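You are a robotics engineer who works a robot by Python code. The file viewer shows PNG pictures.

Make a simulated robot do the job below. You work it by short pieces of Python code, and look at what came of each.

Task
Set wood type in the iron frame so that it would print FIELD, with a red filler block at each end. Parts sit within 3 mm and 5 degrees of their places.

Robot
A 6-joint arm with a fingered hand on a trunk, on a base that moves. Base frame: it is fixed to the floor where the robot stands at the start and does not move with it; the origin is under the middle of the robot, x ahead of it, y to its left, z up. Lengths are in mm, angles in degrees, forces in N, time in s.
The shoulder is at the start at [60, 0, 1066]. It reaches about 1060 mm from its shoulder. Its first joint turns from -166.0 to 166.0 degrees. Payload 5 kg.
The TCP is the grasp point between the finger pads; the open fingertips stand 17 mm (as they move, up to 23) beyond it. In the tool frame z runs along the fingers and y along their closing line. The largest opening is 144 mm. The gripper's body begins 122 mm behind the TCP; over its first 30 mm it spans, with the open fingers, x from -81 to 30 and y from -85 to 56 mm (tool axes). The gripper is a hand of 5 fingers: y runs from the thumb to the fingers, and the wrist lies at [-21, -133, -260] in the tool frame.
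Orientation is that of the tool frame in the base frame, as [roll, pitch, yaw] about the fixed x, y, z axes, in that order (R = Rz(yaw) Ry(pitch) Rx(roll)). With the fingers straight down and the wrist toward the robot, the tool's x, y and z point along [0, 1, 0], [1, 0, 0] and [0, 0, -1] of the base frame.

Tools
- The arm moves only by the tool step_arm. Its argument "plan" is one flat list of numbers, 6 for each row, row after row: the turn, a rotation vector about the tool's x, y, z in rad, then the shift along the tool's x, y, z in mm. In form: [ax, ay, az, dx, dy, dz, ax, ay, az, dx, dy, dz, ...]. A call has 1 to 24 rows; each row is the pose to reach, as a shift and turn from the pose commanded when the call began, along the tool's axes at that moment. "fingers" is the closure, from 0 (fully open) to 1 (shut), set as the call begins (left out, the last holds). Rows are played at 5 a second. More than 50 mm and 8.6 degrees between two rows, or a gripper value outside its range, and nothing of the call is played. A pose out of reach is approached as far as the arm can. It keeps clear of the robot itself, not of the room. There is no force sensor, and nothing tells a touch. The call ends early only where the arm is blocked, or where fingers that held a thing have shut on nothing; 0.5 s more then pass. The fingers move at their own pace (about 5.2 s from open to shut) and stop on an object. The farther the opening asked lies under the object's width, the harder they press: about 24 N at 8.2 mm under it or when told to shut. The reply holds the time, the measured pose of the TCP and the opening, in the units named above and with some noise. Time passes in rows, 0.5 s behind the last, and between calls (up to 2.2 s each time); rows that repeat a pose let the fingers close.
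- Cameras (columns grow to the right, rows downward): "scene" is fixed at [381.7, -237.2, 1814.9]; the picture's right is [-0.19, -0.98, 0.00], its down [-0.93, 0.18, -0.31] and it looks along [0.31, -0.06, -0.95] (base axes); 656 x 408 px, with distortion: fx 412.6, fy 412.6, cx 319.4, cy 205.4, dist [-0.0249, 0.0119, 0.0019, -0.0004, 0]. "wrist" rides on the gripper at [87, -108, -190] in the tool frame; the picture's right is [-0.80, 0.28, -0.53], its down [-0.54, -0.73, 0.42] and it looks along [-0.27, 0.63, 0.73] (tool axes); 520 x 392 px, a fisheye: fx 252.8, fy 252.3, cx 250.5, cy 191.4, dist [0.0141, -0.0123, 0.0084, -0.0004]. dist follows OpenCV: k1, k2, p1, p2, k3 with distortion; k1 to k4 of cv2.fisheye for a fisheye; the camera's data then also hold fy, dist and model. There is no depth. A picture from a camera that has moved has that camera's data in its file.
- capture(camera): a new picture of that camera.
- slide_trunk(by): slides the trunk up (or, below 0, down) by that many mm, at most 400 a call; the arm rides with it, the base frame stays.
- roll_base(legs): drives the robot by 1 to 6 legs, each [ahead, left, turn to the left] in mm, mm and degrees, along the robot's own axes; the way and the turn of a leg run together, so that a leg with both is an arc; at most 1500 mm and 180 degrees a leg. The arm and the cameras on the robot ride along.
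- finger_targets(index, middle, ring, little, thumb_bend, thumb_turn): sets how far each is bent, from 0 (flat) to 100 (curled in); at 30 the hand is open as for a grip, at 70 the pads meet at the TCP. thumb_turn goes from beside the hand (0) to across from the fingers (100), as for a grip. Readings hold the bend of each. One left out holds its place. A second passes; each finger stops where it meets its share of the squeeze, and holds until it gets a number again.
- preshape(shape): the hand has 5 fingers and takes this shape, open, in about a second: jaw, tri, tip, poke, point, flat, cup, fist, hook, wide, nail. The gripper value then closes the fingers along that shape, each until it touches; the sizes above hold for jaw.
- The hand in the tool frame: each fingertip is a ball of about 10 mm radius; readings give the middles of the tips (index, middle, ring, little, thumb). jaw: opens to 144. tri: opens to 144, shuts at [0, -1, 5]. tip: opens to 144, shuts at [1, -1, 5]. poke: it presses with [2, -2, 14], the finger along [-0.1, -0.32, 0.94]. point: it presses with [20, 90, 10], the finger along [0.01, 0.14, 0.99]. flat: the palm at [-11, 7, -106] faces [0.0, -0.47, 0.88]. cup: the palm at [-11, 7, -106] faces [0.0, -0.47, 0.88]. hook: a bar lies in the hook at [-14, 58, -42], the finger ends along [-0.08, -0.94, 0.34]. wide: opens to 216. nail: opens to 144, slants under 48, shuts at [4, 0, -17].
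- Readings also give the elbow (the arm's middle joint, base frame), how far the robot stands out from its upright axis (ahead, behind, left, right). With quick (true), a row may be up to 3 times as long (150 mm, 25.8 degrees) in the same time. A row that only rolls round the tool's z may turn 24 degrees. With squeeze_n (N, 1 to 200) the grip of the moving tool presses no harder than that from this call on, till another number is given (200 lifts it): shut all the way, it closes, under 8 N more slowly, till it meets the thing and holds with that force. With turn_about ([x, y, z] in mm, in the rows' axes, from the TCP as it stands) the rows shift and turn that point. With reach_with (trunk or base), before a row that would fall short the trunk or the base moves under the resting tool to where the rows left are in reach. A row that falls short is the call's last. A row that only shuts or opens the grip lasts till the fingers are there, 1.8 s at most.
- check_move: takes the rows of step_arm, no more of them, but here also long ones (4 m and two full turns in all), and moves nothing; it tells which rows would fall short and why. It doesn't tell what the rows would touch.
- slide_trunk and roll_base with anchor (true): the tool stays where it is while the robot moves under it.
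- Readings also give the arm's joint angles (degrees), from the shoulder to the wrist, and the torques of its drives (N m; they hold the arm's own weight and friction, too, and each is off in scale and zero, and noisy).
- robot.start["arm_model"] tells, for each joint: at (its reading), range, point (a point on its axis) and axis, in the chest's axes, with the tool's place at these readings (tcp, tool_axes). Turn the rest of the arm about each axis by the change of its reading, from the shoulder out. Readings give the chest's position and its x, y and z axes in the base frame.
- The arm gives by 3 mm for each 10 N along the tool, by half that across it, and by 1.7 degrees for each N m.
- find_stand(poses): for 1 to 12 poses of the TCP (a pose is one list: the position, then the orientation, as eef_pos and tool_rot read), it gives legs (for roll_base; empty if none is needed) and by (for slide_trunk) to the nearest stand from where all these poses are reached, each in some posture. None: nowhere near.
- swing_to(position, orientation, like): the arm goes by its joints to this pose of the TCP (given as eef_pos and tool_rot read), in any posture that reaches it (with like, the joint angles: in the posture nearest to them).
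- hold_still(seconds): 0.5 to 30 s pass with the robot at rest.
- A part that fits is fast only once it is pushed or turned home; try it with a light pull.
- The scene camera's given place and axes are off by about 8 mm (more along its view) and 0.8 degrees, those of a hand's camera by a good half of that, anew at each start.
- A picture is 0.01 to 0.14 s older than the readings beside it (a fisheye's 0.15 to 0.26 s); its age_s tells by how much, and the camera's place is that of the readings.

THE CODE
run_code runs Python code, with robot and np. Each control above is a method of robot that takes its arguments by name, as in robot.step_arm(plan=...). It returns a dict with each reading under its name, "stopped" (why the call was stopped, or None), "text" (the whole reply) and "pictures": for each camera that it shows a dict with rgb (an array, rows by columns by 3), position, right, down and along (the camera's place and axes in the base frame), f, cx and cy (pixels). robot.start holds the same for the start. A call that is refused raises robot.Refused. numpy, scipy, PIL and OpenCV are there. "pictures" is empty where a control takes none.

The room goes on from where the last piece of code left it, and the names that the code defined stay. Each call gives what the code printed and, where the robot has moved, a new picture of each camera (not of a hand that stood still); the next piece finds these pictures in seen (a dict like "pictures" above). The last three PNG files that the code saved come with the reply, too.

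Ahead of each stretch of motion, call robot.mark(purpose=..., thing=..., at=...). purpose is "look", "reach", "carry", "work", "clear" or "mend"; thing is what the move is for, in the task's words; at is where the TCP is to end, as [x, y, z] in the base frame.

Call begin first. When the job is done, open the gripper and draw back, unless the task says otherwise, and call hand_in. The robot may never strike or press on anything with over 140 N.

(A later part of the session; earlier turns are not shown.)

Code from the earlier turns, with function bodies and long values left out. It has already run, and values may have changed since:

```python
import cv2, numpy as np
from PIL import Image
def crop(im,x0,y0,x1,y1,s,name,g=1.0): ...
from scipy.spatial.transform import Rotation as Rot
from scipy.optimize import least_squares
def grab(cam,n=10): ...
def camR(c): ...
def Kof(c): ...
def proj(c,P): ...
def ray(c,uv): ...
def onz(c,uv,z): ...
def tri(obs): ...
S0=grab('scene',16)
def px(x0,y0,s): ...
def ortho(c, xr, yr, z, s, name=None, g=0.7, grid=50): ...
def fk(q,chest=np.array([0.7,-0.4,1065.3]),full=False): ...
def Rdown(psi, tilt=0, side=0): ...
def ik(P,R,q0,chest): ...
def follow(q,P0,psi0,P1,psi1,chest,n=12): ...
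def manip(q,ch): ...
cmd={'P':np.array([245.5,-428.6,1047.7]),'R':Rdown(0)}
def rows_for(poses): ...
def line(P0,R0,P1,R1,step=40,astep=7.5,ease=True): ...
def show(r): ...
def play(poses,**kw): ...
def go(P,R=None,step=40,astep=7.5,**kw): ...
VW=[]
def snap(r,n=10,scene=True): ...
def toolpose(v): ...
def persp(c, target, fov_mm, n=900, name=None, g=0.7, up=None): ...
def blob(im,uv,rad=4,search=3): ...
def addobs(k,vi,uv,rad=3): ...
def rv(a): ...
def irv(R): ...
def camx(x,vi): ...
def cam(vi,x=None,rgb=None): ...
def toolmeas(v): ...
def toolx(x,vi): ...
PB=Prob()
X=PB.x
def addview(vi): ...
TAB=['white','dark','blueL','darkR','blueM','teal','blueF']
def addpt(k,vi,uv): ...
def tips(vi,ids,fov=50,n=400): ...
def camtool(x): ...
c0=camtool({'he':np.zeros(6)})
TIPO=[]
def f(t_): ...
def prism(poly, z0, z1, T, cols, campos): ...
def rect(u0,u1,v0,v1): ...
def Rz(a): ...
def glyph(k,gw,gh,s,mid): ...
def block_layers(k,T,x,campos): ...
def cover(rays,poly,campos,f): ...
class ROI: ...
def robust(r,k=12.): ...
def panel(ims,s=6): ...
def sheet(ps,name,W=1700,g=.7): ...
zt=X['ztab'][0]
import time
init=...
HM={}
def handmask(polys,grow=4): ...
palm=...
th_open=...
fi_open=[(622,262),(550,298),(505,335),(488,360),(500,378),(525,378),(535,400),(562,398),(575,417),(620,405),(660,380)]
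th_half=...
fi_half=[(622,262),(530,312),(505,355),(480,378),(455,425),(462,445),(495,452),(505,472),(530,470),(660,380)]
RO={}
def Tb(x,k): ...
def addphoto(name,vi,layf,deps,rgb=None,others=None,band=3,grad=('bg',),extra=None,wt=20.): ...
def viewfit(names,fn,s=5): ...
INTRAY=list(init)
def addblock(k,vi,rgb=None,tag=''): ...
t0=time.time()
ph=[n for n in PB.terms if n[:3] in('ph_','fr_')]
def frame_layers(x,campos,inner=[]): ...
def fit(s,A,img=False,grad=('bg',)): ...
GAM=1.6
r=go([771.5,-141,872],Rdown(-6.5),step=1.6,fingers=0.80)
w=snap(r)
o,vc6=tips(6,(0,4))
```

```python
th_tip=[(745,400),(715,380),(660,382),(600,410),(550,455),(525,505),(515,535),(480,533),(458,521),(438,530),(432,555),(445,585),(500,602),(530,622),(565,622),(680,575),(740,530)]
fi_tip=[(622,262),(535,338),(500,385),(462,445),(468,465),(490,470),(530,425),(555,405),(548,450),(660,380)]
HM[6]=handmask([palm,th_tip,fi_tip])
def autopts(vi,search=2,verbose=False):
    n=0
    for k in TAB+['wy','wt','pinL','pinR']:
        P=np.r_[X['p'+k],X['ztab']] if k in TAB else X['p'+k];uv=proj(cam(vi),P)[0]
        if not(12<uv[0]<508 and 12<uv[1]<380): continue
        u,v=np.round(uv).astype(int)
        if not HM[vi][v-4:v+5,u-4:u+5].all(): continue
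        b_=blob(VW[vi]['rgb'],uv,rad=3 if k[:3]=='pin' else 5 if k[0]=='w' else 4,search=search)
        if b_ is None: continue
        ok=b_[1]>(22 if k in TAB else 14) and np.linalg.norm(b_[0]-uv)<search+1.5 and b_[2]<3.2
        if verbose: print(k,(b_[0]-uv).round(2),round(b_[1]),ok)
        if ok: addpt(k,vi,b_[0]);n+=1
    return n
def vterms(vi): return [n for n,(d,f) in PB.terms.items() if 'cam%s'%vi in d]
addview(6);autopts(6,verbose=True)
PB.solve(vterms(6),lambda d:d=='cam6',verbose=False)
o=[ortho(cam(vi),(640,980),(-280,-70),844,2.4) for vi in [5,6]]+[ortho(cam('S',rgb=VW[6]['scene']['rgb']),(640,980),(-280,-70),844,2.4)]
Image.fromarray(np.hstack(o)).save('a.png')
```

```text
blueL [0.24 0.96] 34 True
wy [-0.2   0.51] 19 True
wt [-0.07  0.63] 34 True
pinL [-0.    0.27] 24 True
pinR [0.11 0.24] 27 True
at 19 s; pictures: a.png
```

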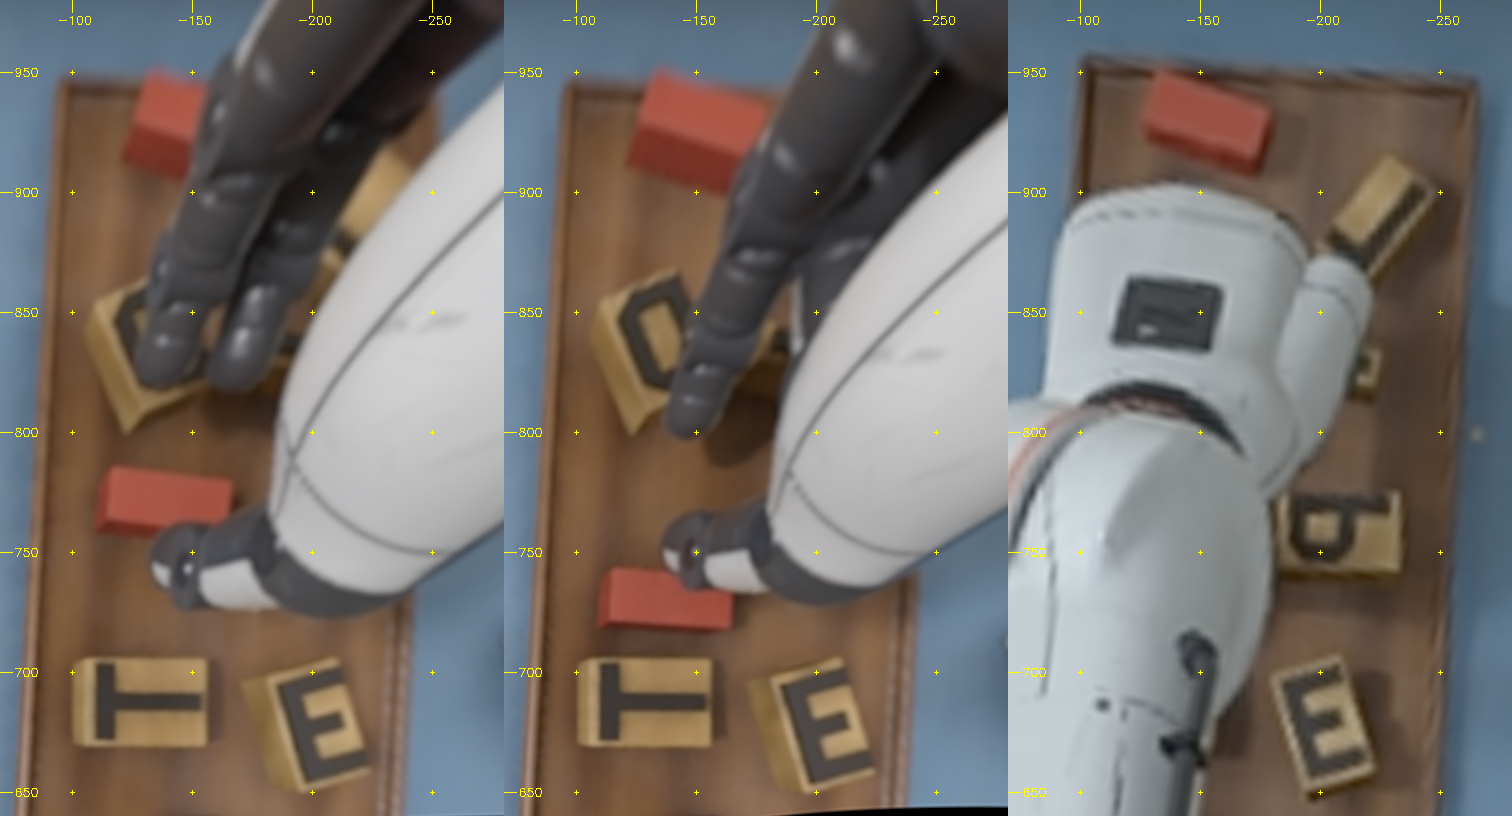

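```python
X['bR3']=np.array([732,-140,87.]);INTRAY.remove('R2');INTRAY.append('R3')
for k in('R3','T','E','D','R1'): addblock(k,6)
addphoto('fr_6',6,frame_layers,['fr','frd','ztab'],grad=('bg','floor','ft'))
PB.solve(vterms(6),lambda d:d in('cam6','bR3'),verbose=False)
addblock('R3',6)
PB.solve(it=3)
def report():
    for k in X:
        if k[0]!='p' and k[:3]!='cam': print(k,X[k].round(2),end='; ')
    print()
report()
def psiof(R): return np.degrees(np.arctan2(R[1,1],R[0,1]))
def tp(vi):
    P,R=toolx(X,vi);c=VW[vi]['cmd'];print('tool',vi,P.round(2),round(psiof(R),2),'minus cmd',(P-c['P']).round(2),np.degrees(irv(R@c['R'].T)/300).round(2))
tp(5);tp(6)
viewfit([n for n in vterms(6) if n in RO],'a.png',5)
CH=np.array([99.8,-129.6,965.8]);q=np.array(r['joint angles'])
print(follow(q,cmd['P'],-6.5,[731,-140,873],83,CH))
```

```text
cost 11083.4 step 1.07
cost 10517.3 step 0.98
cost 10492.1 step 0.95
he [-4.05  7.48 -1.28 -1.29 -2.45  1.29]; ztab [822.27]; bR1 [ 932.71 -152.87   71.96]; bR2 [ 772.43 -140.     83.29]; bL [ 888.15 -223.15  -38.9 ]; bD [ 837.83 -134.92   22.96]; bI [ 831.95 -200.05   76.32]; bP [ 758.85 -208.51   88.17]; bT [ 688.45 -129.91   89.64]; bE [ 678.8  -200.98  196.16]; bF [ 610.   -154.47  -18.72]; wR [21.84]; wL [26.31]; wD [33.86]; wI [15.96]; wP [32.01]; wT [36.08]; wE [29.76]; wF [28.11]; dims [49.61 18.84 17.3   3.55 42.92  8.03  1.93  5.06]; ztray [827.62]; sig [0.36 0.92]; fr [ 711.86 -418.19   18.91]; frd [ 51.3  177.44  19.77 834.4  827.36  20.23]; bR3 [ 731.97 -138.67   86.22]; 
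tool 5 [ 769.7  -129.5   894.63] -5.97 minus cmd [-0.3   0.5  -0.37] [-0.18  0.31  0.03]
tool 6 [ 771.29 -140.93  872.11] -6.5 minus cmd [-0.21  0.07  0.11] [-0.21 -0.07  0.  ]
(array([  14.2347888 ,   28.23598612,    0.        ,   85.01756547,
         11.33728705,   90.3726877 , -136.63728388]), np.float64(2.6557034484931424e-13), np.float64(2.9397028533516257e-12))
at 19 s; pictures: a.png
```

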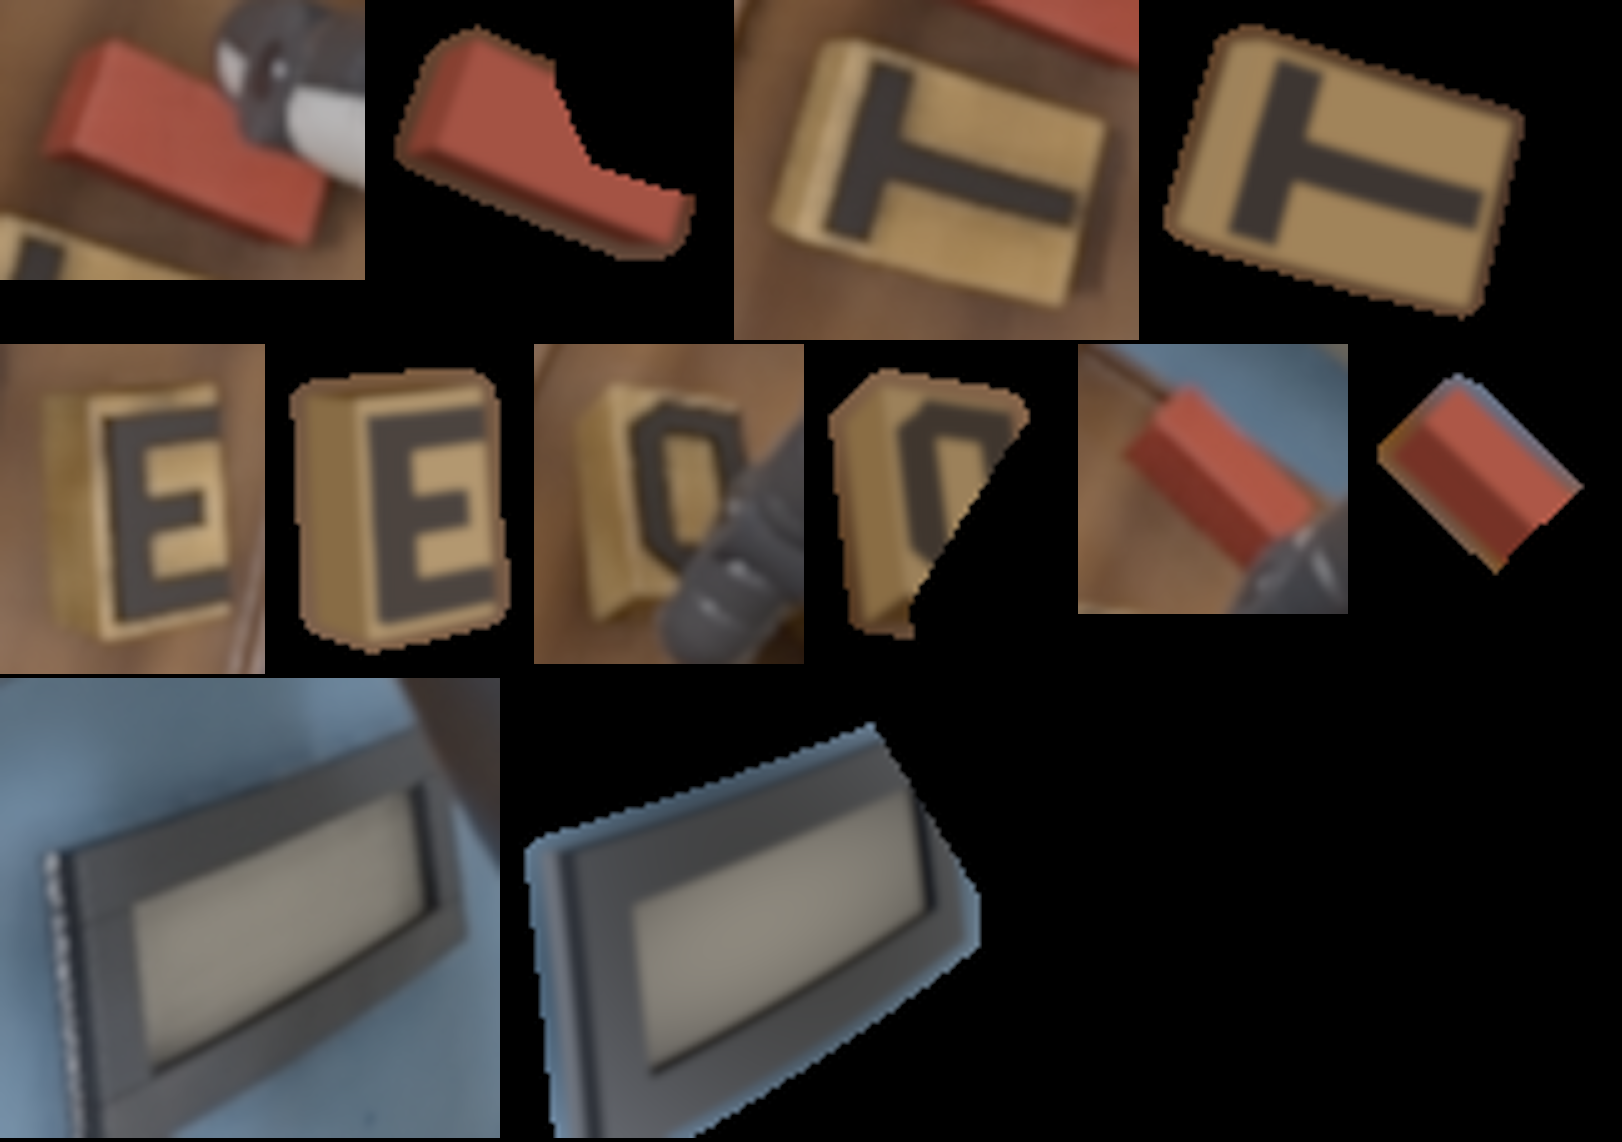

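```python
robot.mark(purpose='reach',thing='red filler block',at=[733,-139,846])
r=go([733,-138.5,876],Rdown(82),fingers=0.605)
w=snap(r)
o,vc7=tips(7,(0,4));Image.fromarray(o).save('b.png')
crop(w['rgb'],0,0,520,392,2,'a.png',.7)
```

```text
{'stopped': None, 'time': 22.2, 'eef_pos': [731.6, -138.0, 876.1], 'tool_rot': [179.7, 0.3, 172.2], 'opening': 59.9, 'fingertips': [[5.7, 39.7, 6.6], [-17.9, -6.5, -68.8], [-36.0, -10.0, -79.2], [-51.7, -12.7, -86.3], [0.1, -40.3, 3.5]], 'bend': [53.0, 93.0, 95.0, 96.0, 55.0, 100.0], 'joint angles': [14.1, 27.5, 0.0, 85.5, 12.1, 89.8, -135.9], 'joint torques': [-0.66, -28.77, -0.06, -15.69, 2.39, 1.57, 0.29], 'chest position': [100.1, -129.8, 965.8]}
cmd [ 733.  -138.5  876. ] [180.   0. 172.]
view 7
at 22 s; pictures: scene, wrist, b.png, a.png
```

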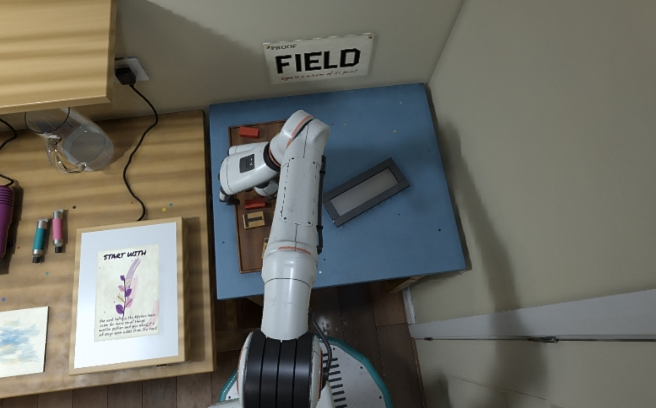

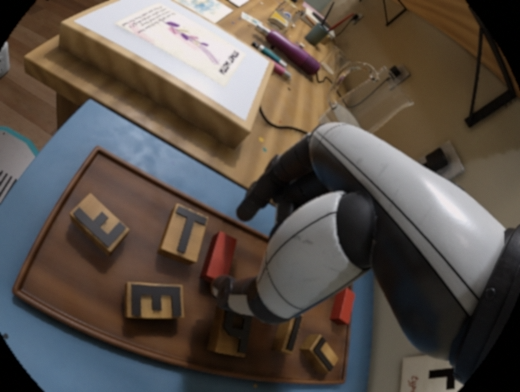

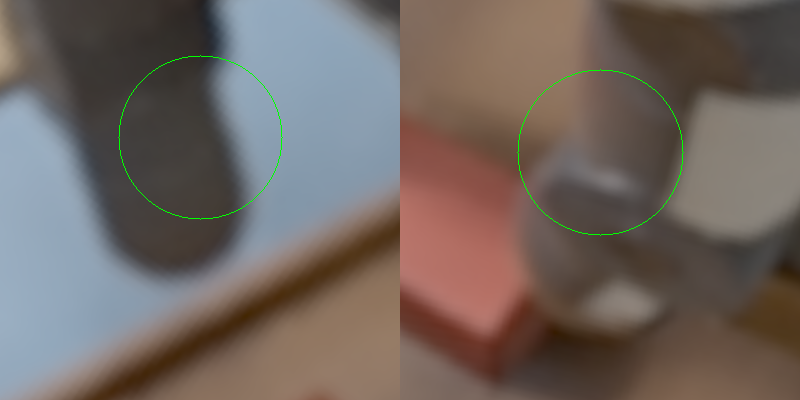

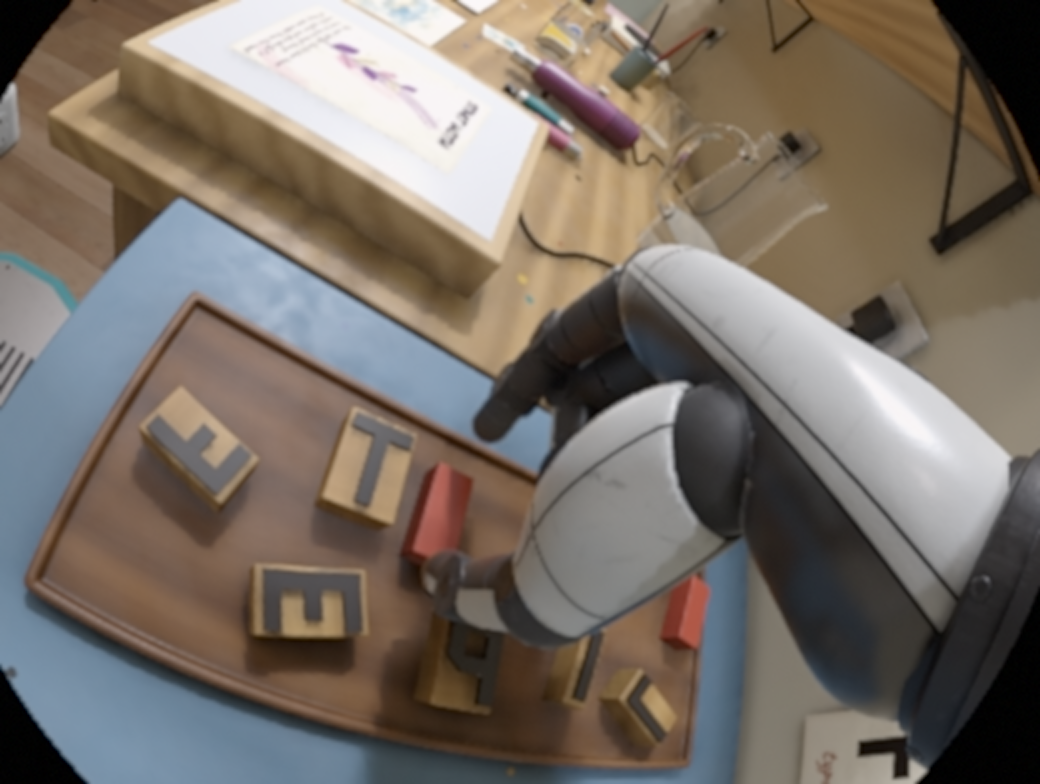

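```python
th60=[(745,400),(715,380),(660,382),(600,410),(550,455),(528,505),(515,553),(475,558),(448,549),(425,557),(422,585),(438,615),(500,632),(540,646),(575,638),(680,580),(740,530)]
fi60=[(622,262),(545,312),(495,380),(473,420),(478,438),(497,440),(545,400),(552,415),(548,450),(660,380)]
M60=handmask([palm,th60,fi60],3)
HM[7]=M60
addview(7);autopts(7,3,verbose=True)
for rep in range(2):
    for k in('R3','T','E','F','R1','L','P','I'): addblock(k,7)
    PB.solve(vterms(7),lambda d:d=='cam7',verbose=False)
tp(7)
TIPO.append((7,0,np.array(VW[7]['read']['fingertips'][0]),proj(c0,vc7[0]['position']+100*ray(vc7[0],(175,205)))[0]))
TIPO.append((7,4,np.array(VW[7]['read']['fingertips'][4]),proj(c0,vc7[1]['position']+100*ray(vc7[1],(205,245)))[0]))
TIPO.append((6,0,np.array(VW[6]['read']['fingertips'][0]),proj(c0,vc6[0]['position']+100*ray(vc6[0],(188,214)))[0]))
TIPO.append((6,4,np.array(VW[6]['read']['fingertips'][4]),proj(c0,vc6[1]['position']+100*ray(vc6[1],(198,238)))[0]))
tt=PB.terms.pop('tips')
PB.solve(it=3);print('no tips',X['he'].round(2),PB.sd['he'].round(2))
PB.terms['tips']=tt
PB.solve(it=3);print(PB.sd['he'].round(2));report()
print((tt[1](X)*1.6).reshape(-1,2).round(1).tolist())
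for vi in(5,6,7): tp(vi);print(PB.terms['pose%d'%vi][1](X).round(1))
viewfit([n for n in vterms(7) if n in RO],'a.png',5)
```

```text
blueL [ 0.78 -2.15] 15 False
wy [-4.82 -3.18] 15 False
tool 7 [ 734.65 -138.03  876.43] 80.83 minus cmd [1.65 0.47 0.43] [ 0.54 -0.14 -1.17]
cost 19022.5 step 1.03
cost 18520.6 step 1.01
cost 18491.5 step 0.51
no tips [-3.34  8.12 -1.15 -1.33 -2.5   2.04] [0.29 0.27 0.34 0.2  0.2  0.25]
cost 18527.6 step 0.62
cost 18521.9 step 0.74
cost 18524.8 step 0.47
[0.27 0.26 0.33 0.2  0.2  0.24]
he [-3.29  7.8  -1.2  -1.16 -2.41  2.33]; ztab [822.11]; bR1 [ 933.08 -151.69   72.24]; bR2 [ 772.49 -139.06   83.42]; bL [ 888.15 -222.16  -38.77]; bD [ 837.56 -133.9    23.03]; bI [ 831.7  -199.07   76.45]; bP [ 758.5  -207.61   88.19]; bT [ 688.16 -128.91   89.74]; bE [ 678.64 -200.2   196.29]; bF [ 609.81 -153.38  -18.53]; wR [21.69]; wL [26.2]; wD [33.5]; wI [15.77]; wP [31.55]; wT [35.95]; wE [29.37]; wF [27.69]; dims [49.39 19.4  17.14  3.1  43.21  8.34  1.59  5.03]; ztray [826.88]; sig [0.36 0.95]; fr [ 711.69 -417.36   18.94]; frd [ 51.3  177.37  19.82 834.03 827.06  20.3 ]; bR3 [ 731.4  -137.99   86.19]; 
[[-0.5, 1.7], [-0.5, 0.7], [1.9, 0.4], [1.7, 1.4], [2.1, 1.1], [3.0, 2.2], [-0.4, 1.9], [-0.5, 0.9], [-0.8, 0.5], [0.1, 1.7], [3.1, 2.0], [-0.0, 0.7], [2.4, 1.8]]
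tool 5 [ 769.58 -128.79  894.57] -5.75 minus cmd [-0.42  1.21 -0.43] [-0.17  0.44  0.25]
[ 1.4  3.   1.  -0.9  1.3  2.7]
tool 6 [ 771.02 -140.29  871.93] -6.26 minus cmd [-0.48  0.71 -0.07] [-0.24 -0.04  0.24]
[ 0.8  2.   0.6 -0.4 -0.6  2.9]
tool 7 [ 734.84 -136.94  876.05] 80.97 minus cmd [1.84 1.56 0.05] [ 0.45 -0.22 -1.03]
[  5.7   2.1  -0.2   2.2   1.3 -14.2]
at 22 s; pictures: a.png
```

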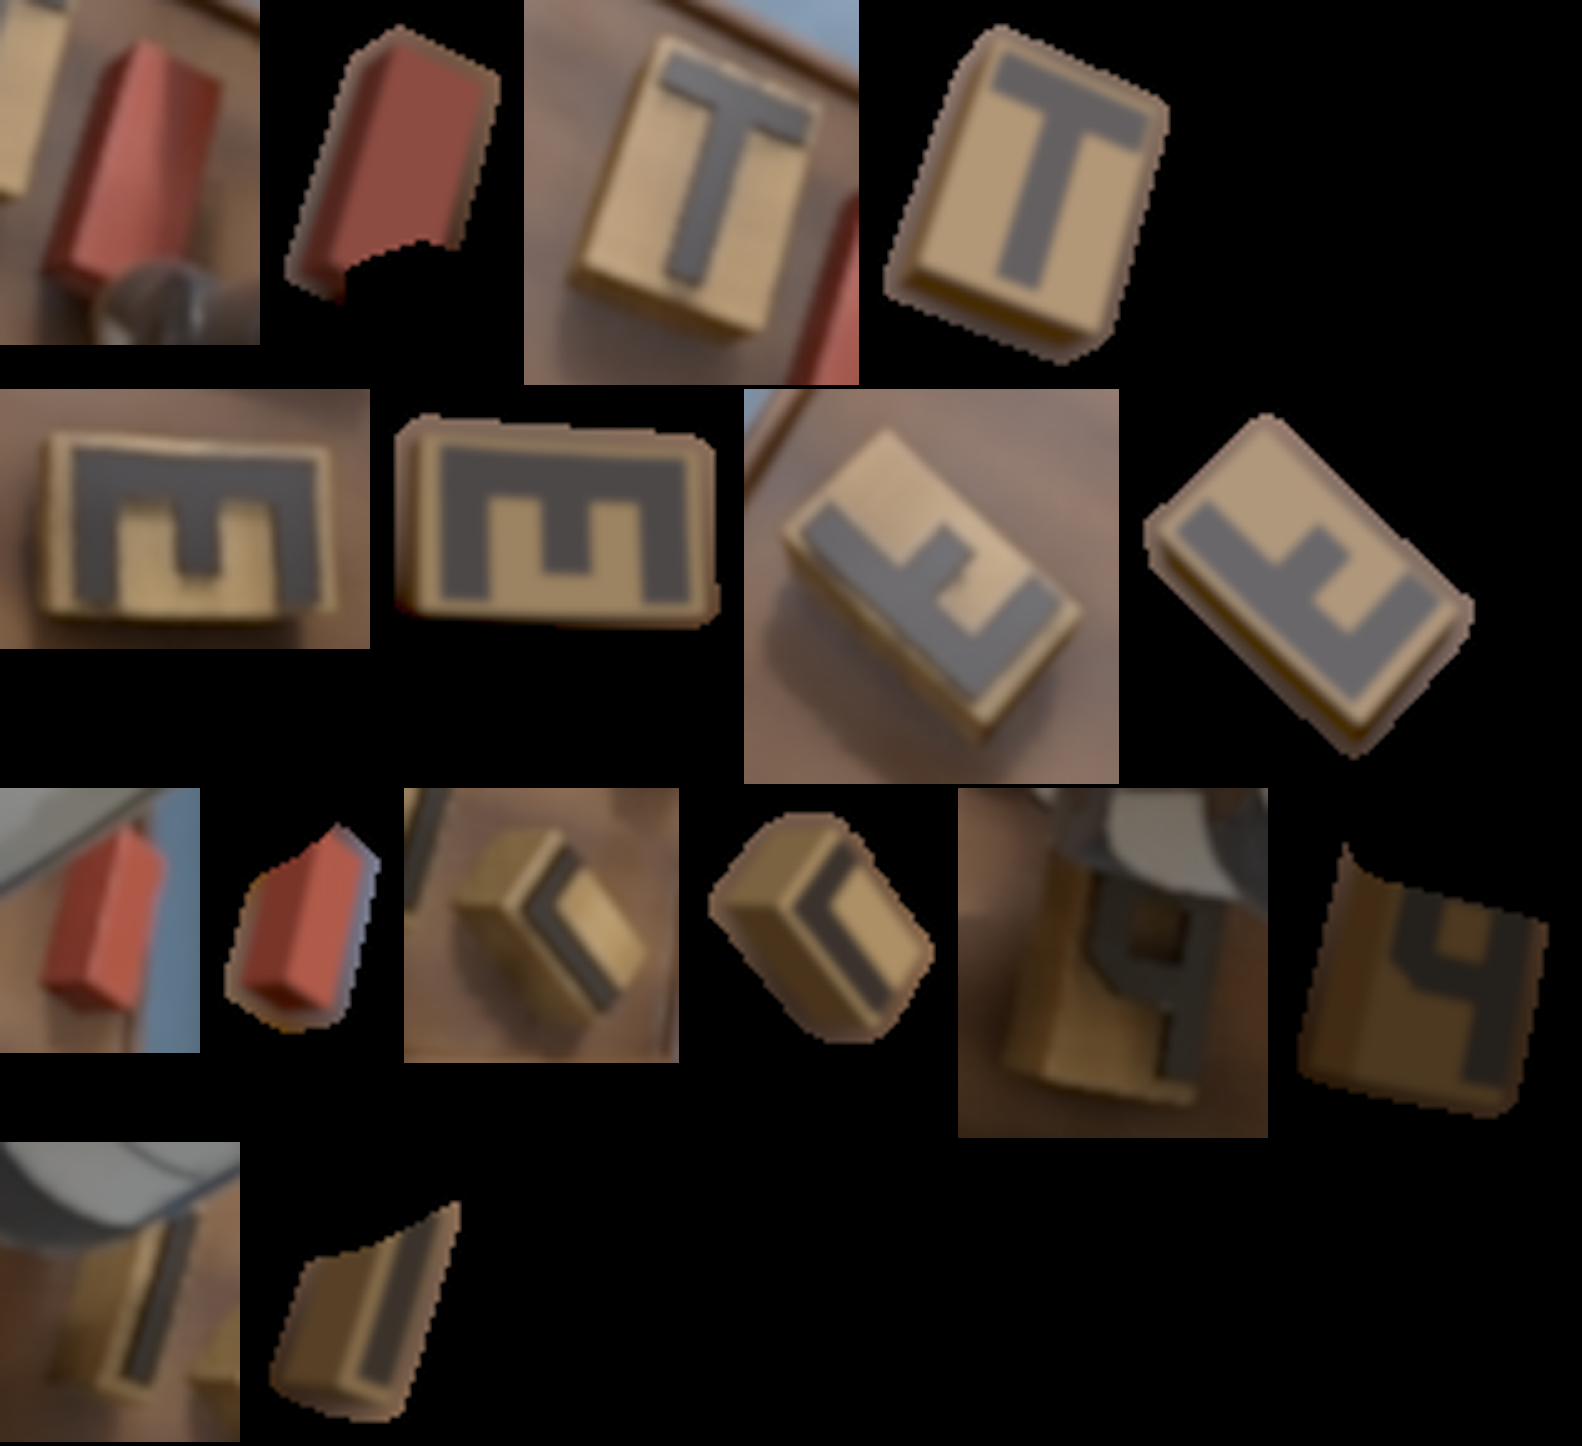

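```python
w2=grab('wrist',10)
print(w2['position'],VW[7]['position'],w2['along'],VW[7]['along'],w2['age_s'])
def shift(a,b,box):
    x0,y0,x1,y1=box;A=a[y0:y1,x0:x1].mean(2).astype(np.float32);B=b[y0:y1,x0:x1].mean(2).astype(np.float32)
    return cv2.findTransformECC(A,B,np.eye(2,3,dtype=np.float32),cv2.MOTION_TRANSLATION)[1][:,2]
print(shift(VW[7]['rgb'],w2['rgb'],(60,180,210,330)),shift(VW[7]['rgb'],seen['wrist']['rgb'],(60,180,210,330)),shift(VW[7]['rgb'],r['pictures']['wrist']['rgb'],(60,180,210,330)) if r['pictures'] else None)
print(toolmeas(VW[7])[2],[psiof(k) for k in toolmeas(VW[7])[3]])
```

```text
[ 629.7 -234.4 1064.9] [ 629.7 -234.4 1064.9] [ 0.3549  0.5873 -0.7274] [ 0.3549  0.5873 -0.7274] 0.255
[ 0.00101108 -0.00079776] [-0.00106358 -0.00322241] None
[array([ 731.6, -138. ,  876.1]), array([ 731.8082171 , -138.53584083,  876.08878832]), array([ 732.61478764, -137.36986534,  876.2050424 ])] [np.float64(82.20157080350388), np.float64(82.17691186365948), np.float64(82.19802856400759)]
at 22 s; pictures: none, as the robot has not moved
```

```python
r=robot.hold_still(seconds=0.5);show(r)
w=snap(r)
print(shift(VW[7]['rgb'],w['rgb'],(60,180,210,330)))
```

```text
{'stopped': None, 'time': 22.7, 'eef_pos': [731.6, -138.0, 875.9], 'tool_rot': [179.7, 0.3, 172.0], 'opening': 59.9, 'fingertips': [[5.0, 40.2, 5.6], [-17.4, -5.7, -67.6], [-36.0, -10.0, -79.2], [-51.7, -12.7, -86.3], [0.1, -40.3, 3.5]], 'bend': [53.0, 93.0, 95.0, 96.0, 55.0, 100.0], 'joint angles': [14.1, 27.6, 0.0, 85.4, 12.0, 89.9, -135.7], 'joint torques': [-0.17, -29.21, -0.18, -15.57, 2.43, 1.45, 0.3], 'chest position': [100.1, -129.8, 965.8]}
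view 8
[ 0.3766789 -1.5732696]
at 23 s; pictures: scene, wrist
```

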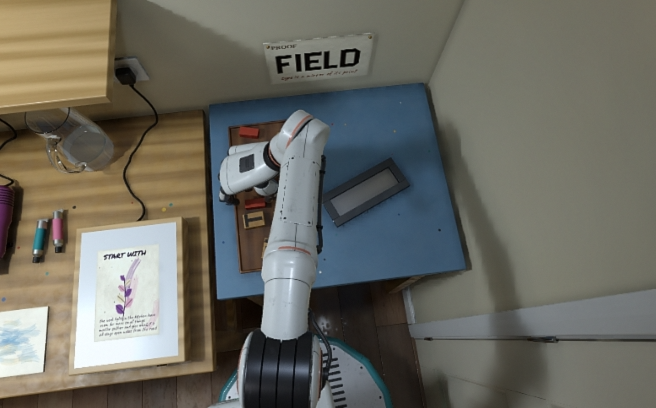

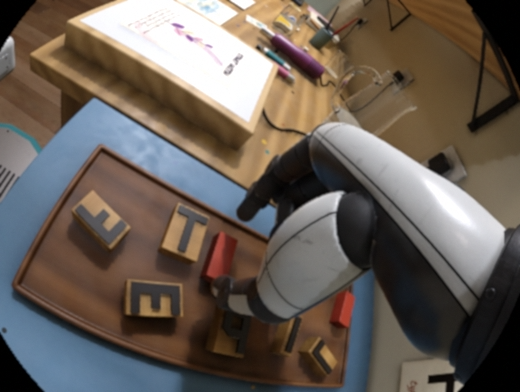

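```python
def setpose(vi,sp=.5,sr=.45):
    P,R,Ps,Rs=toolmeas(VW[vi])
    def f(x):
        p,r=toolx(x,vi);return np.r_[(p-P)/sp,irv(r@R.T)/sr]
    PB.add('pose%d'%vi,['cam%d'%vi,'he'],f)
print(shift(VW[3]['rgb'],VW[4]['rgb'],(40,60,200,220)))
setpose(7,4,8);setpose(1,2,1.5);setpose(3,1.,.7)
HM[8]=M60;addview(8);autopts(8,2,verbose=True);autopts(4,2,verbose=True)
for rep in range(2):
    for k in('T','E','F','R1','L','I'): addblock(k,8)
    PB.solve(vterms(8),lambda d:d=='cam8',verbose=False)
for n in vterms(7):
    if n[:2]=='ph' and 'R3' not in n: PB.terms.pop(n)
tp(8)
tt=PB.terms.pop('tips')
PB.solve(it=3);print('no tips',X['he'].round(2),PB.sd['he'].round(2))
PB.terms['tips']=tt
PB.solve(it=3);print(PB.sd['he'].round(2));report()
print((tt[1](X)*1.6).reshape(-1,2).round(1).tolist())
for vi in range(9): tp(vi);print(PB.terms['pose%d'%vi][1](X).round(1))
```

```text
[ 0.01709933 -0.16532929]
blueL [ 3.83 -2.87] 10 False
wy [-1.24 -0.02] 12 False
white [ 1.1  -0.24] 57 True
dark [ 1.17 -0.22] 96 True
blueL [1.56 0.05] 63 True
darkR [0.75 0.27] 56 True
teal [ 1.15 -0.04] 49 True
blueF [1.08 0.35] 60 True
wy [-4.59 -4.69] 10 False
wt [1.56 0.21] 9 False
pinL [1.07 0.26] 15 True
pinR [0.9 0.6] 32 True
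tool 8 [ 734.32 -136.84  875.88] 82.33 minus cmd [ 1.32  1.66 -0.12] [ 0.32 -0.27  0.33]
cost 18140.9 step 9.25
cost 17566.2 step 6.87
cost 17515.5 step 5.74
no tips [-2.94  7.35 -1.61 -1.5  -2.48  0.82] [0.3  0.28 0.36 0.21 0.21 0.25]
cost 17524.7 step 4.99
cost 17498.0 step 4.27
cost 17475.7 step 5.84
[0.28 0.27 0.34 0.21 0.21 0.25]
he [-3.41  6.94 -2.32 -1.38 -2.39  1.06]; ztab [823.01]; bR1 [ 932.19 -151.5    72.14]; bR2 [ 771.88 -138.85   83.32]; bL [ 887.78 -221.98  -38.73]; bD [ 837.22 -133.67   22.98]; bI [ 831.31 -198.87   76.39]; bP [ 758.22 -207.37   88.03]; bT [ 687.77 -128.76   89.73]; bE [ 678.26 -200.07  196.21]; bF [ 609.47 -153.21  -18.4 ]; wR [21.66]; wL [26.09]; wD [33.36]; wI [15.77]; wP [31.61]; wT [35.97]; wE [29.26]; wF [27.53]; dims [49.39 19.39 17.58  3.07 43.19  8.33  1.53  5.08]; ztray [827.83]; sig [0.36 0.95]; fr [ 711.38 -417.14   18.96]; frd [ 51.28 177.29  19.82 835.   828.04  20.31]; bR3 [ 731.31 -137.46   86.31]; 
[[-0.5, 2.3], [-0.6, 1.3], [1.4, -0.1], [1.6, 1.7], [1.9, 1.5], [2.6, 2.0], [-0.5, 2.5], [-0.6, 1.4], [-1.0, 1.1], [-0.0, 2.1], [2.8, 1.8], [-0.2, 1.0], [2.1, 1.7]]
tool 0 [ 246.03 -428.18 1048.08] 0.01 minus cmd [0.53 0.42 0.38] [0.07 0.02 0.01]
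[-0.   0.   0.1  1.  -0.1 -0.3]
tool 1 [ 500.95 -198.26 1047.7 ] -0.03 minus cmd [ 0.95  1.74 -0.3 ] [-0.11  0.65 -0.03]
[-0.1 -0.4 -0.3 -0.4  1.6 -0.2]
tool 2 [ 599.46 -328.24 1047.68] -0.15 minus cmd [  99.46 -128.24   -0.32] [ 0.1  -0.01 -0.15]
[-1.1  1.3  0.1 -0.3 -0.8 -0.2]
tool 3 [ 600.55 -328.38  947.47] -0.16 minus cmd [ 100.55 -128.38 -100.53] [ 0.05 -0.02 -0.16]
[-0.3  0.8 -0.6  0.3 -0.2 -0.2]
tool 4 [ 600.24 -328.55  947.79] -0.19 minus cmd [ 100.24 -128.55 -100.21] [ 0.09  0.05 -0.19]
[-1.3  1.6 -0.6  1.5  0.9 -0.1]
tool 5 [ 769.41 -128.96  894.42] -5.96 minus cmd [-0.59  1.04 -0.58] [-0.17  0.39  0.04]
[ 1.   2.6  0.6 -1.   0.7  0.2]
tool 6 [ 770.99 -140.42  871.82] -6.49 minus cmd [-0.51  0.58 -0.18] [-0.21  0.02  0.01]
[ 0.8  1.7  0.3 -0.1  0.1  0.2]
tool 7 [ 727.14 -142.4   902.28] 78.81 minus cmd [-5.86 -3.9  26.28] [-1.33  1.28 -3.2 ]
[-1.2 -1.1  6.5 -1.   1.1 -2.2]
tool 8 [ 734.3  -136.34  875.57] 82.08 minus cmd [ 1.3   2.16 -0.43] [ 0.38 -0.33  0.08]
[ 4.7  3.3 -0.7  1.3 -1.5  0.4]
at 23 s; pictures: none, as the robot has not moved
```

```python
for n in vterms(7): PB.terms.pop(n)
X.pop('cam7')
def addblock(k,vi,rgb=None,tag=''):
    oth=[j for j in INTRAY if j!=k]
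    addphoto('ph_%s_%s%s'%(k,vi,tag),vi,lambda x,p:block_layers(k,Tb(x,k),x,p),['b'+k,'w'+k[0],'dims','ztray'],rgb=rgb,others=lambda x,p:[block_layers(j,Tb(x,j),x,p)[0] for j in oth],grad=('bg',k+'t'))
addblock('R3',8)
CEN=np.array([720,-250,840.])
def applyg(x,g):
    y={k:v.copy() for k,v in x.items()};s=1+g[4]/300;Rg=rv([0,0,g[3]]);da=np.degrees(g[3]/300)
    T=lambda P:CEN+g[:3]+s*Rg@(np.array(P)-CEN)
    T2=lambda P:T(np.r_[P[:2],840])[:2];Tz=lambda z:CEN[2]+g[2]+s*(z-CEN[2])
    for k,v in x.items():
        if k[:3]=='cam':
            vi='S' if k=='camS' else int(k[3:]);c=S0 if vi=='S' else VW[vi]
            y[k]=np.r_[T(c['position']+v[:3])-c['position'],irv(Rg@rv(v[3:]))]
        elif k[0]=='p': y[k]=T(v) if len(v)==3 else T2(v)
        elif k[0]=='b' or k=='fr': y[k]=np.r_[T2(v),v[2]+da]
        elif k[0]=='z': y[k]=Tz(v)
        elif k[0]=='w' or k=='dims': y[k]=v*s
        elif k=='frd': y[k]=v*s;y[k][3:5]=Tz(v[3:5])
    return y
def gauge(usetips=True,apply=True):
    names=[n for n in PB.terms if n[:4]=='pose' or n in('he','camS')+(('tips','touch') if usetips else ())]
    def f(p):
        y=applyg(X,p[:5]);y['he']=p[5:];return np.concatenate([PB.terms[n][1](y) for n in names])
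    s=least_squares(f,np.r_[np.zeros(5),X['he']]);print('gauge',s.x.round(2),np.sqrt(np.diag(np.linalg.inv(s.jac.T@s.jac))).round(2),round(2*s.cost,1))
    if apply: X.update(applyg(X,s.x[:5]));X['he']=s.x[5:].copy()
gauge(False,False);gauge();PB.solve(it=2);gauge(False,False);gauge();report()
print((tt[1](X)*1.6).reshape(-1,2).round(1).tolist())
for vi in (0,2,4,5,6,8): tp(vi);print(PB.terms['pose%d'%vi][1](X).round(1))
```

```text
gauge [-0.93 -2.28 -2.79 -0.13 -0.44 -4.98  6.36  0.95 -1.41 -2.39  1.19] [0.43 0.43 4.7  0.29 0.27 0.44 0.43 4.7  0.18 0.18 0.34] 29.0
gauge [-0.8  -2.37 -0.84 -0.06 -0.45 -5.16  6.49 -0.99 -1.4  -2.39  1.1 ] [0.4  0.36 0.9  0.29 0.27 0.37 0.38 0.86 0.18 0.18 0.33] 38.4
cost 16258.8 step 0.62
cost 16245.8 step 0.77
gauge [-0.12 -0.16 -2.31  0.07 -0.26 -4.96  6.26  1.05 -1.49 -2.45  1.07] [0.43 0.43 4.71 0.29 0.27 0.44 0.43 4.7  0.18 0.18 0.34] 28.8
gauge [ 0.02 -0.26 -0.29  0.14 -0.27 -5.14  6.39 -0.96 -1.48 -2.45  0.98] [0.4  0.35 0.9  0.29 0.27 0.37 0.38 0.86 0.18 0.18 0.33] 38.2
he [-5.14  6.39 -0.96 -1.48 -2.45  0.98]; ztab [822.14]; bR1 [ 931.09 -153.98   72.14]; bR2 [ 771.03 -141.39   83.3 ]; bL [ 886.75 -224.35  -38.76]; bD [ 836.27 -136.21   22.96]; bI [ 830.38 -201.3    76.38]; bP [ 757.4  -209.83   88.05]; bT [ 687.02 -131.33   89.76]; bE [ 677.54 -202.54  196.24]; bF [ 608.83 -155.78  -18.37]; wR [21.83]; wL [26.07]; wD [33.3]; wI [15.73]; wP [31.57]; wT [35.92]; wE [29.21]; wF [27.46]; dims [49.3  19.43 17.67  3.06 43.14  8.32  1.52  5.05]; ztray [826.88]; sig [0.36 0.95]; fr [ 710.68 -419.32   18.97]; frd [ 51.2  177.04  19.8  834.09 827.15  20.29]; bR3 [ 730.62 -140.1    86.67]; 
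[[-1.0, 0.6], [-1.0, -0.3], [0.4, -1.3], [0.9, -0.0], [1.4, -0.2], [1.8, 0.5], [-1.0, 0.8], [-1.0, -0.1], [-1.4, -0.4], [-0.6, 0.4], [1.9, 0.3], [-0.8, -0.7], [1.3, 0.2]]
tool 0 [ 246.5  -428.49 1048.  ] -0.02 minus cmd [1.   0.11 0.3 ] [ 0.06  0.04 -0.02]
[ 0.9 -0.6 -0.   0.9  0.1 -0.6]
tool 2 [ 599.48 -328.8  1047.63] -0.15 minus cmd [  99.48 -128.8    -0.37] [ 0.08  0.01 -0.15]
[-1.   0.1 -0.  -0.5 -0.5 -0.3]
tool 4 [ 600.25 -329.15  947.82] -0.2 minus cmd [ 100.25 -129.15 -100.18] [ 0.07  0.06 -0.2 ]
[-1.2  0.4 -0.5  1.4  1.  -0.2]
tool 5 [ 769.31 -129.94  894.52] -5.96 minus cmd [-0.69  0.06 -0.48] [-0.16  0.38  0.04]
[ 0.8  0.6  0.9 -0.8  0.6  0.2]
tool 6 [ 770.9 -141.4  871.9] -6.48 minus cmd [-0.6 -0.4 -0.1] [-0.21  0.    0.02]
[ 0.6 -0.2  0.5 -0.  -0.1  0.3]
tool 8 [ 731.95 -138.07  875.69] 82.09 minus cmd [-1.05  0.43 -0.31] [ 0.41 -0.32  0.08]
[-0.  -0.1 -0.5  1.6 -1.4  0.5]
at 23 s; pictures: none, as the robot has not moved
```

```python
def Gof(d):
    y=np.array(d,float);y/=np.linalg.norm(y);x=np.cross(y,[0,0,1.]);x/=np.linalg.norm(x);return np.stack([x,y,np.cross(x,y)],1)
G=Gof([5.4,69.6,1.6]);MID=np.array([2.8,-0.2,4.9])
def pinchpose(C,head,lean=0):
    R=Rdown(head,0,lean)@G.T;return np.array(C,float)-R@MID,R
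def smooth(n):
    s=np.arange(1,n+1)/n;return 3*s**2-2*s**3
def seg(P0,R0,P1,R1,n):
    rvv=Rot.from_matrix(R0.T@R1).as_rotvec();P0=np.array(P0,float)
    return [(P0+(np.array(P1)-P0)*k,R0@Rot.from_rotvec(rvv*k).as_matrix()) for k in smooth(n)]
def mv(P,R,n,**kw): return play(seg(cmd['P'],cmd['R'],P,R,n),**kw)
b_=X['bR3'];P,R=pinchpose([b_[0]+0.4,b_[1]-0.4,840],b_[2])
robot.mark(purpose='reach',thing='red filler block',at=P.round(1).tolist())
r=mv(P,R,7,fingers=0.635)
w=snap(r,scene=False)
def near(vi,name='a.png',fov=130,n=800):
    P,R=toolx(X,vi) if 'cam%d'%vi in X else toolpose(VW[vi]);return persp(cam(vi) if 'cam%d'%vi in X else VW[vi],P+R@[0,0,12],fov,n,name,g=.6)
near(len(VW)-1);
```

```text
{'stopped': None, 'time': 24.5, 'eef_pos': [732.6, -140.5, 845.6], 'tool_rot': [178.8, -0.1, 172.4], 'opening': 55.4, 'fingertips': [[0.5, 39.3, 5.3], [-14.8, -6.7, -67.2], [-36.0, -10.0, -79.2], [-51.5, -12.5, -87.7], [-0.3, -36.2, 4.3]], 'bend': [53.0, 94.0, 95.0, 96.0, 55.0, 100.0], 'joint angles': [14.7, 30.1, 0.0, 86.5, 14.2, 87.6, -138.0], 'joint torques': [-0.24, -29.79, -0.07, -15.42, 2.41, 1.63, 0.28], 'chest position': [100.1, -129.8, 965.8]}
cmd [ 733.8 -140.8  844.9] [ 1.787e+02 -1.000e-01  1.722e+02]
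view 9
at 24 s; pictures: scene, wrist, a.png
```

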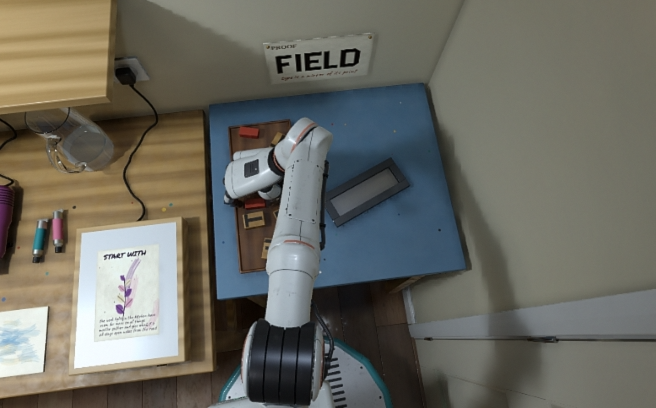

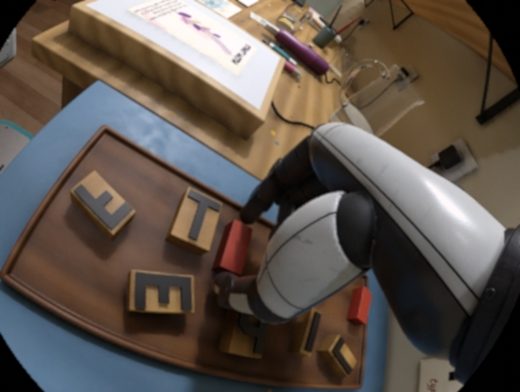

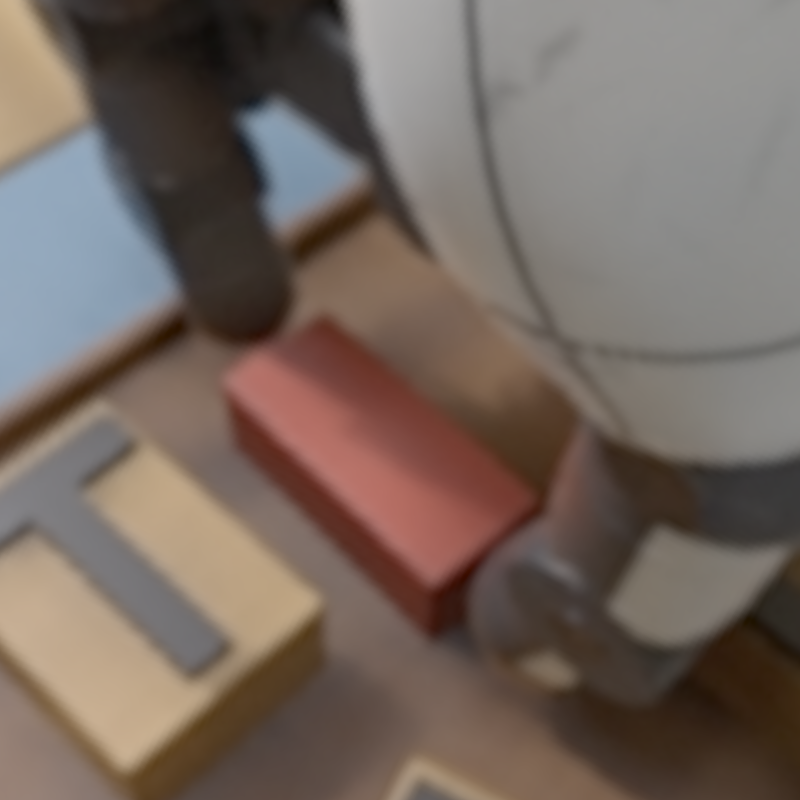

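```python
def locate(vi,keys,frame=False,mask=None,sp=.6,sr=.6):
    HM[vi]=M55 if mask is None else mask
    addview(vi);setpose(vi,sp,sr);autopts(vi,1)
    for rep in range(2):
        for k in keys:
            try: addblock(k,vi)
            except Exception as e: print(k,'not seen')
        if frame: addframe(vi)
        PB.solve(vterms(vi),lambda d:d=='cam%d'%vi,verbose=False,it=3)
    tp(vi)
fi55=[(622,262),(545,312),(495,380),(473,420),(478,445),(503,452),(545,405),(552,415),(548,450),(660,380)]
th55=[(745,400),(715,380),(660,382),(600,410),(550,455),(526,503),(513,545),(475,550),(450,538),(427,548),(422,585),(438,615),(500,632),(540,646),(575,638),(680,580),(740,530)]
M55=handmask([palm,th55,fi55],3)
locate(9,['T','E','F','L','R1'])
def recheck(k,vi,rgb=None):
    old=X['b'+k].copy();addblock(k,vi,rgb,'chk');n='ph_%s_%schk'%(k,vi);PB.solve([n],lambda d:d=='b'+k,verbose=False);new=X['b'+k].copy();X['b'+k]=old;PB.terms.pop(n);print(k,'moved',(new-old).round(2));return new
recheck('R3',9);recheck('P',9)
def tips_in(vi,T):
    P,R=toolx(X,vi);return [(T[0].T@(P+R@np.array(VW[vi]['read']['fingertips'][i])-T[1])).round(1).tolist() for i in(0,4)]
print(tips_in(9,Tb(X,'R3')))
def drawtips(o,vc,vi):
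    P,R=toolx(X,vi)
    for i in(0,4):
        q_=P+R@np.array(VW[vi]['read']['fingertips'][i]);u=proj(vc,q_)[0];cv2.circle(o,tuple(int(round(k)) for k in u),int(vc['f']*10/np.linalg.norm(q_-vc['position'])),(0,255,0),1)
o,vc=near(9,None);drawtips(o,vc,9);o2,vc=near(8,None);drawtips(o2,vc,8);Image.fromarray(np.hstack([o2,o])).save('a.png')
```

```text
tool 9 [ 733.26 -140.51  845.47] 82.42 minus cmd [-0.56  0.29  0.58] [-0.23 -0.11  0.19]
R3 moved [-0.09  0.05  0.06]
P moved [-0.54  0.84 -0.5 ]
[[39.1, -5.1, 14.0], [-36.3, -0.3, 13.6]]
at 24 s; pictures: a.png
```

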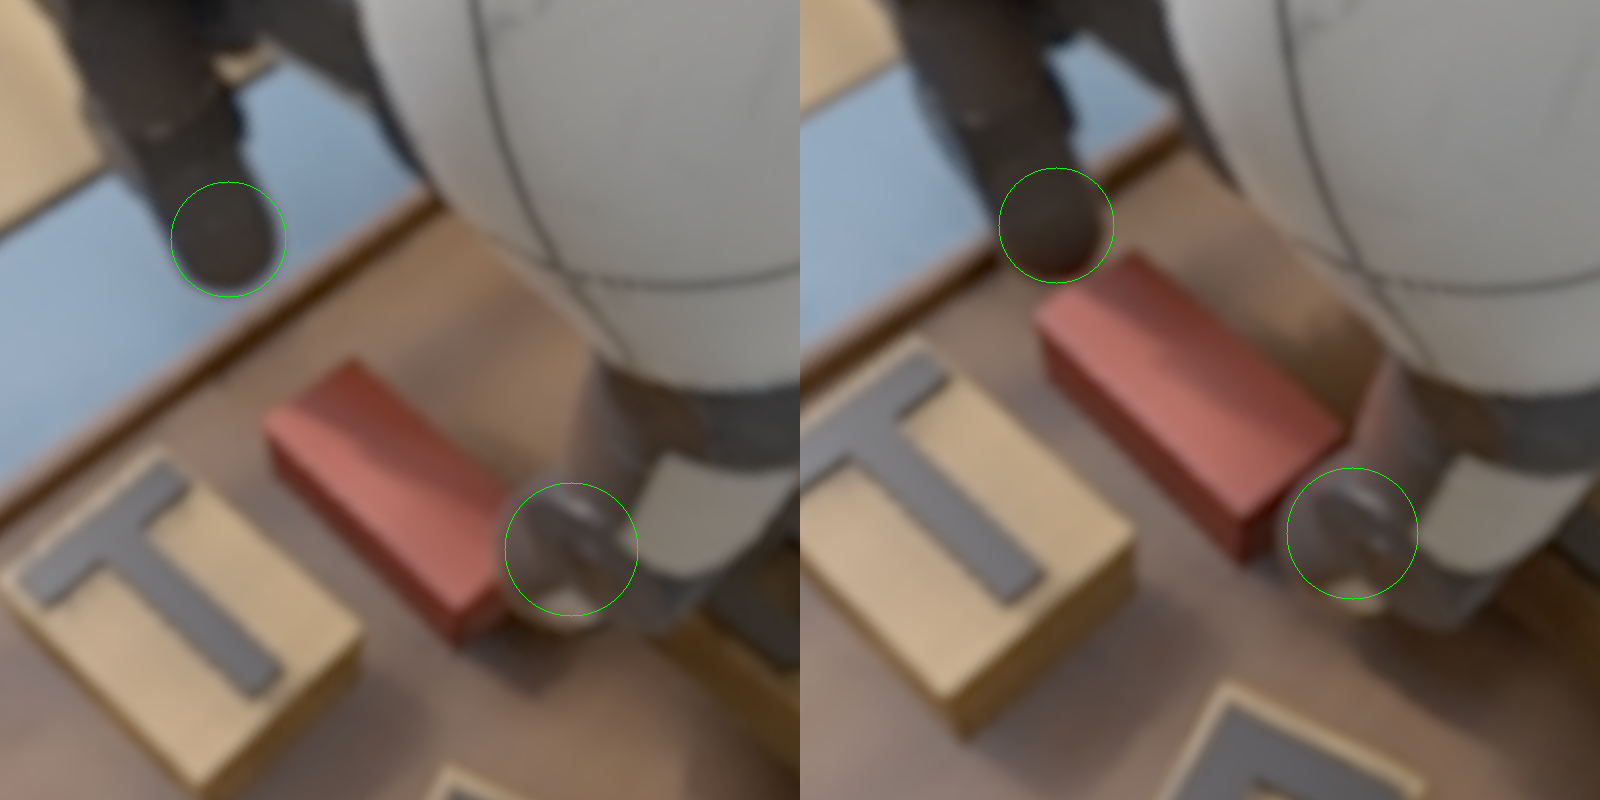

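```python
G=Gof([1.5,70,1.3]);MID=np.array([0.6,0.6,4.8])
b_=X['bR3'];P,R=pinchpose([b_[0]+0.5,b_[1]-0.3,840],b_[2])
r=mv(P,R,2)
r=play([(P,R)]*2,fingers=1.0,squeeze_n=8);print(r['text'])
w=snap(r,scene=False);vi=len(VW)-1
locate(vi,['T','E','F','L','R1'])
new=recheck('R3',vi)
print(tips_in(vi,(Rz(new[2]),np.r_[new[:2],X['ztray']])))
o,vc=near(vi,None);drawtips(o,vc,vi);Image.fromarray(o).save('a.png')
```

```text
{'stopped': None, 'time': 25.2, 'eef_pos': [729.8, -141.2, 845.0], 'tool_rot': [178.7, -0.2, 175.6], 'opening': 55.4, 'fingertips': [[0.5, 39.3, 5.3], [-14.8, -6.7, -67.2], [-36.0, -10.0, -79.2], [-51.5, -12.5, -87.7], [-0.3, -36.2, 4.3]], 'bend': [53.0, 94.0, 95.0, 96.0, 55.0, 100.0], 'joint angles': [14.5, 30.9, 0.0, 85.1, 12.3, 90.3, -140.9], 'joint torques': [-0.65, -29.94, -0.12, -15.35, 2.36, 1.72, 0.28], 'chest position': [100.2, -129.8, 965.8]}
cmd [ 731.7 -141.1  844.8] [178.9  -0.  175.4]
{'stopped': None, 'time': 26.9, 'eef_pos': [729.7, -141.1, 844.8], 'tool_rot': [178.7, -0.3, 175.5], 'opening': 46.9, 'fingertips': [[0.5, 35.1, 6.3], [-12.1, -4.9, -80.6], [-34.4, -9.3, -89.9], [-51.6, -8.2, -97.3], [0.4, -32.8, 4.1]], 'bend': [56.0, 99.0, 100.0, 100.0, 58.0, 100.0], 'joint angles': [14.5, 31.0, 0.0, 85.1, 12.3, 90.3, -140.8], 'joint torques': [-0.29, -30.41, -0.17, -15.33, 2.46, 1.68, 0.28], 'chest position': [100.1, -129.8, 965.8]}
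cmd [ 731.7 -141.1  844.8] [178.9  -0.  175.4]
time: 26.9
eef_pos: [729.7, -141.1, 844.8]
tool_rot: [178.7, -0.3, 175.5]
opening: 46.9
shape: tip
bend: [56.0, 99.0, 100.0, 100.0, 58.0, 100.0]
fingertips: [[0.5, 35.1, 6.3], [-12.1, -4.9, -80.6], [-34.4, -9.3, -89.9], [-51.6, -8.2, -97.3], [0.4, -32.8, 4.1]]
joint angles: [14.5, 31.0, 0.0, 85.1, 12.3, 90.3, -140.8]
joint torques: [-0.29, -30.41, -0.17, -15.33, 2.46, 1.68, 0.28]
elbow: [367.4, -183.3, 1247.9]
joints allow a turn about the tool's z of: [70.0, -30.0]
trunk travel left (down, up): [-375.0, 215.0]
robot x, y, heading: [96.3, -130.0, -0.0]
stands out: [723.0, 319.0, 319.0, 319.0]
chest position: [100.1, -129.8, 965.8]
chest axes: [[1.0, -0.0016, -0.0013], [0.0016, 1.0, -0.0001], [0.0013, 0.0001, 1.0]]
view 10
tool 10 [ 731.2  -140.1   844.27] 85.53 minus cmd [-0.47  1.03 -0.51] [0.06 0.02 0.08]
R3 moved [ 0.27  2.   -0.91]
[[33.2, -0.1, 11.8], [-34.7, 0.1, 12.7]]
at 27 s; pictures: scene, wrist, a.png
```

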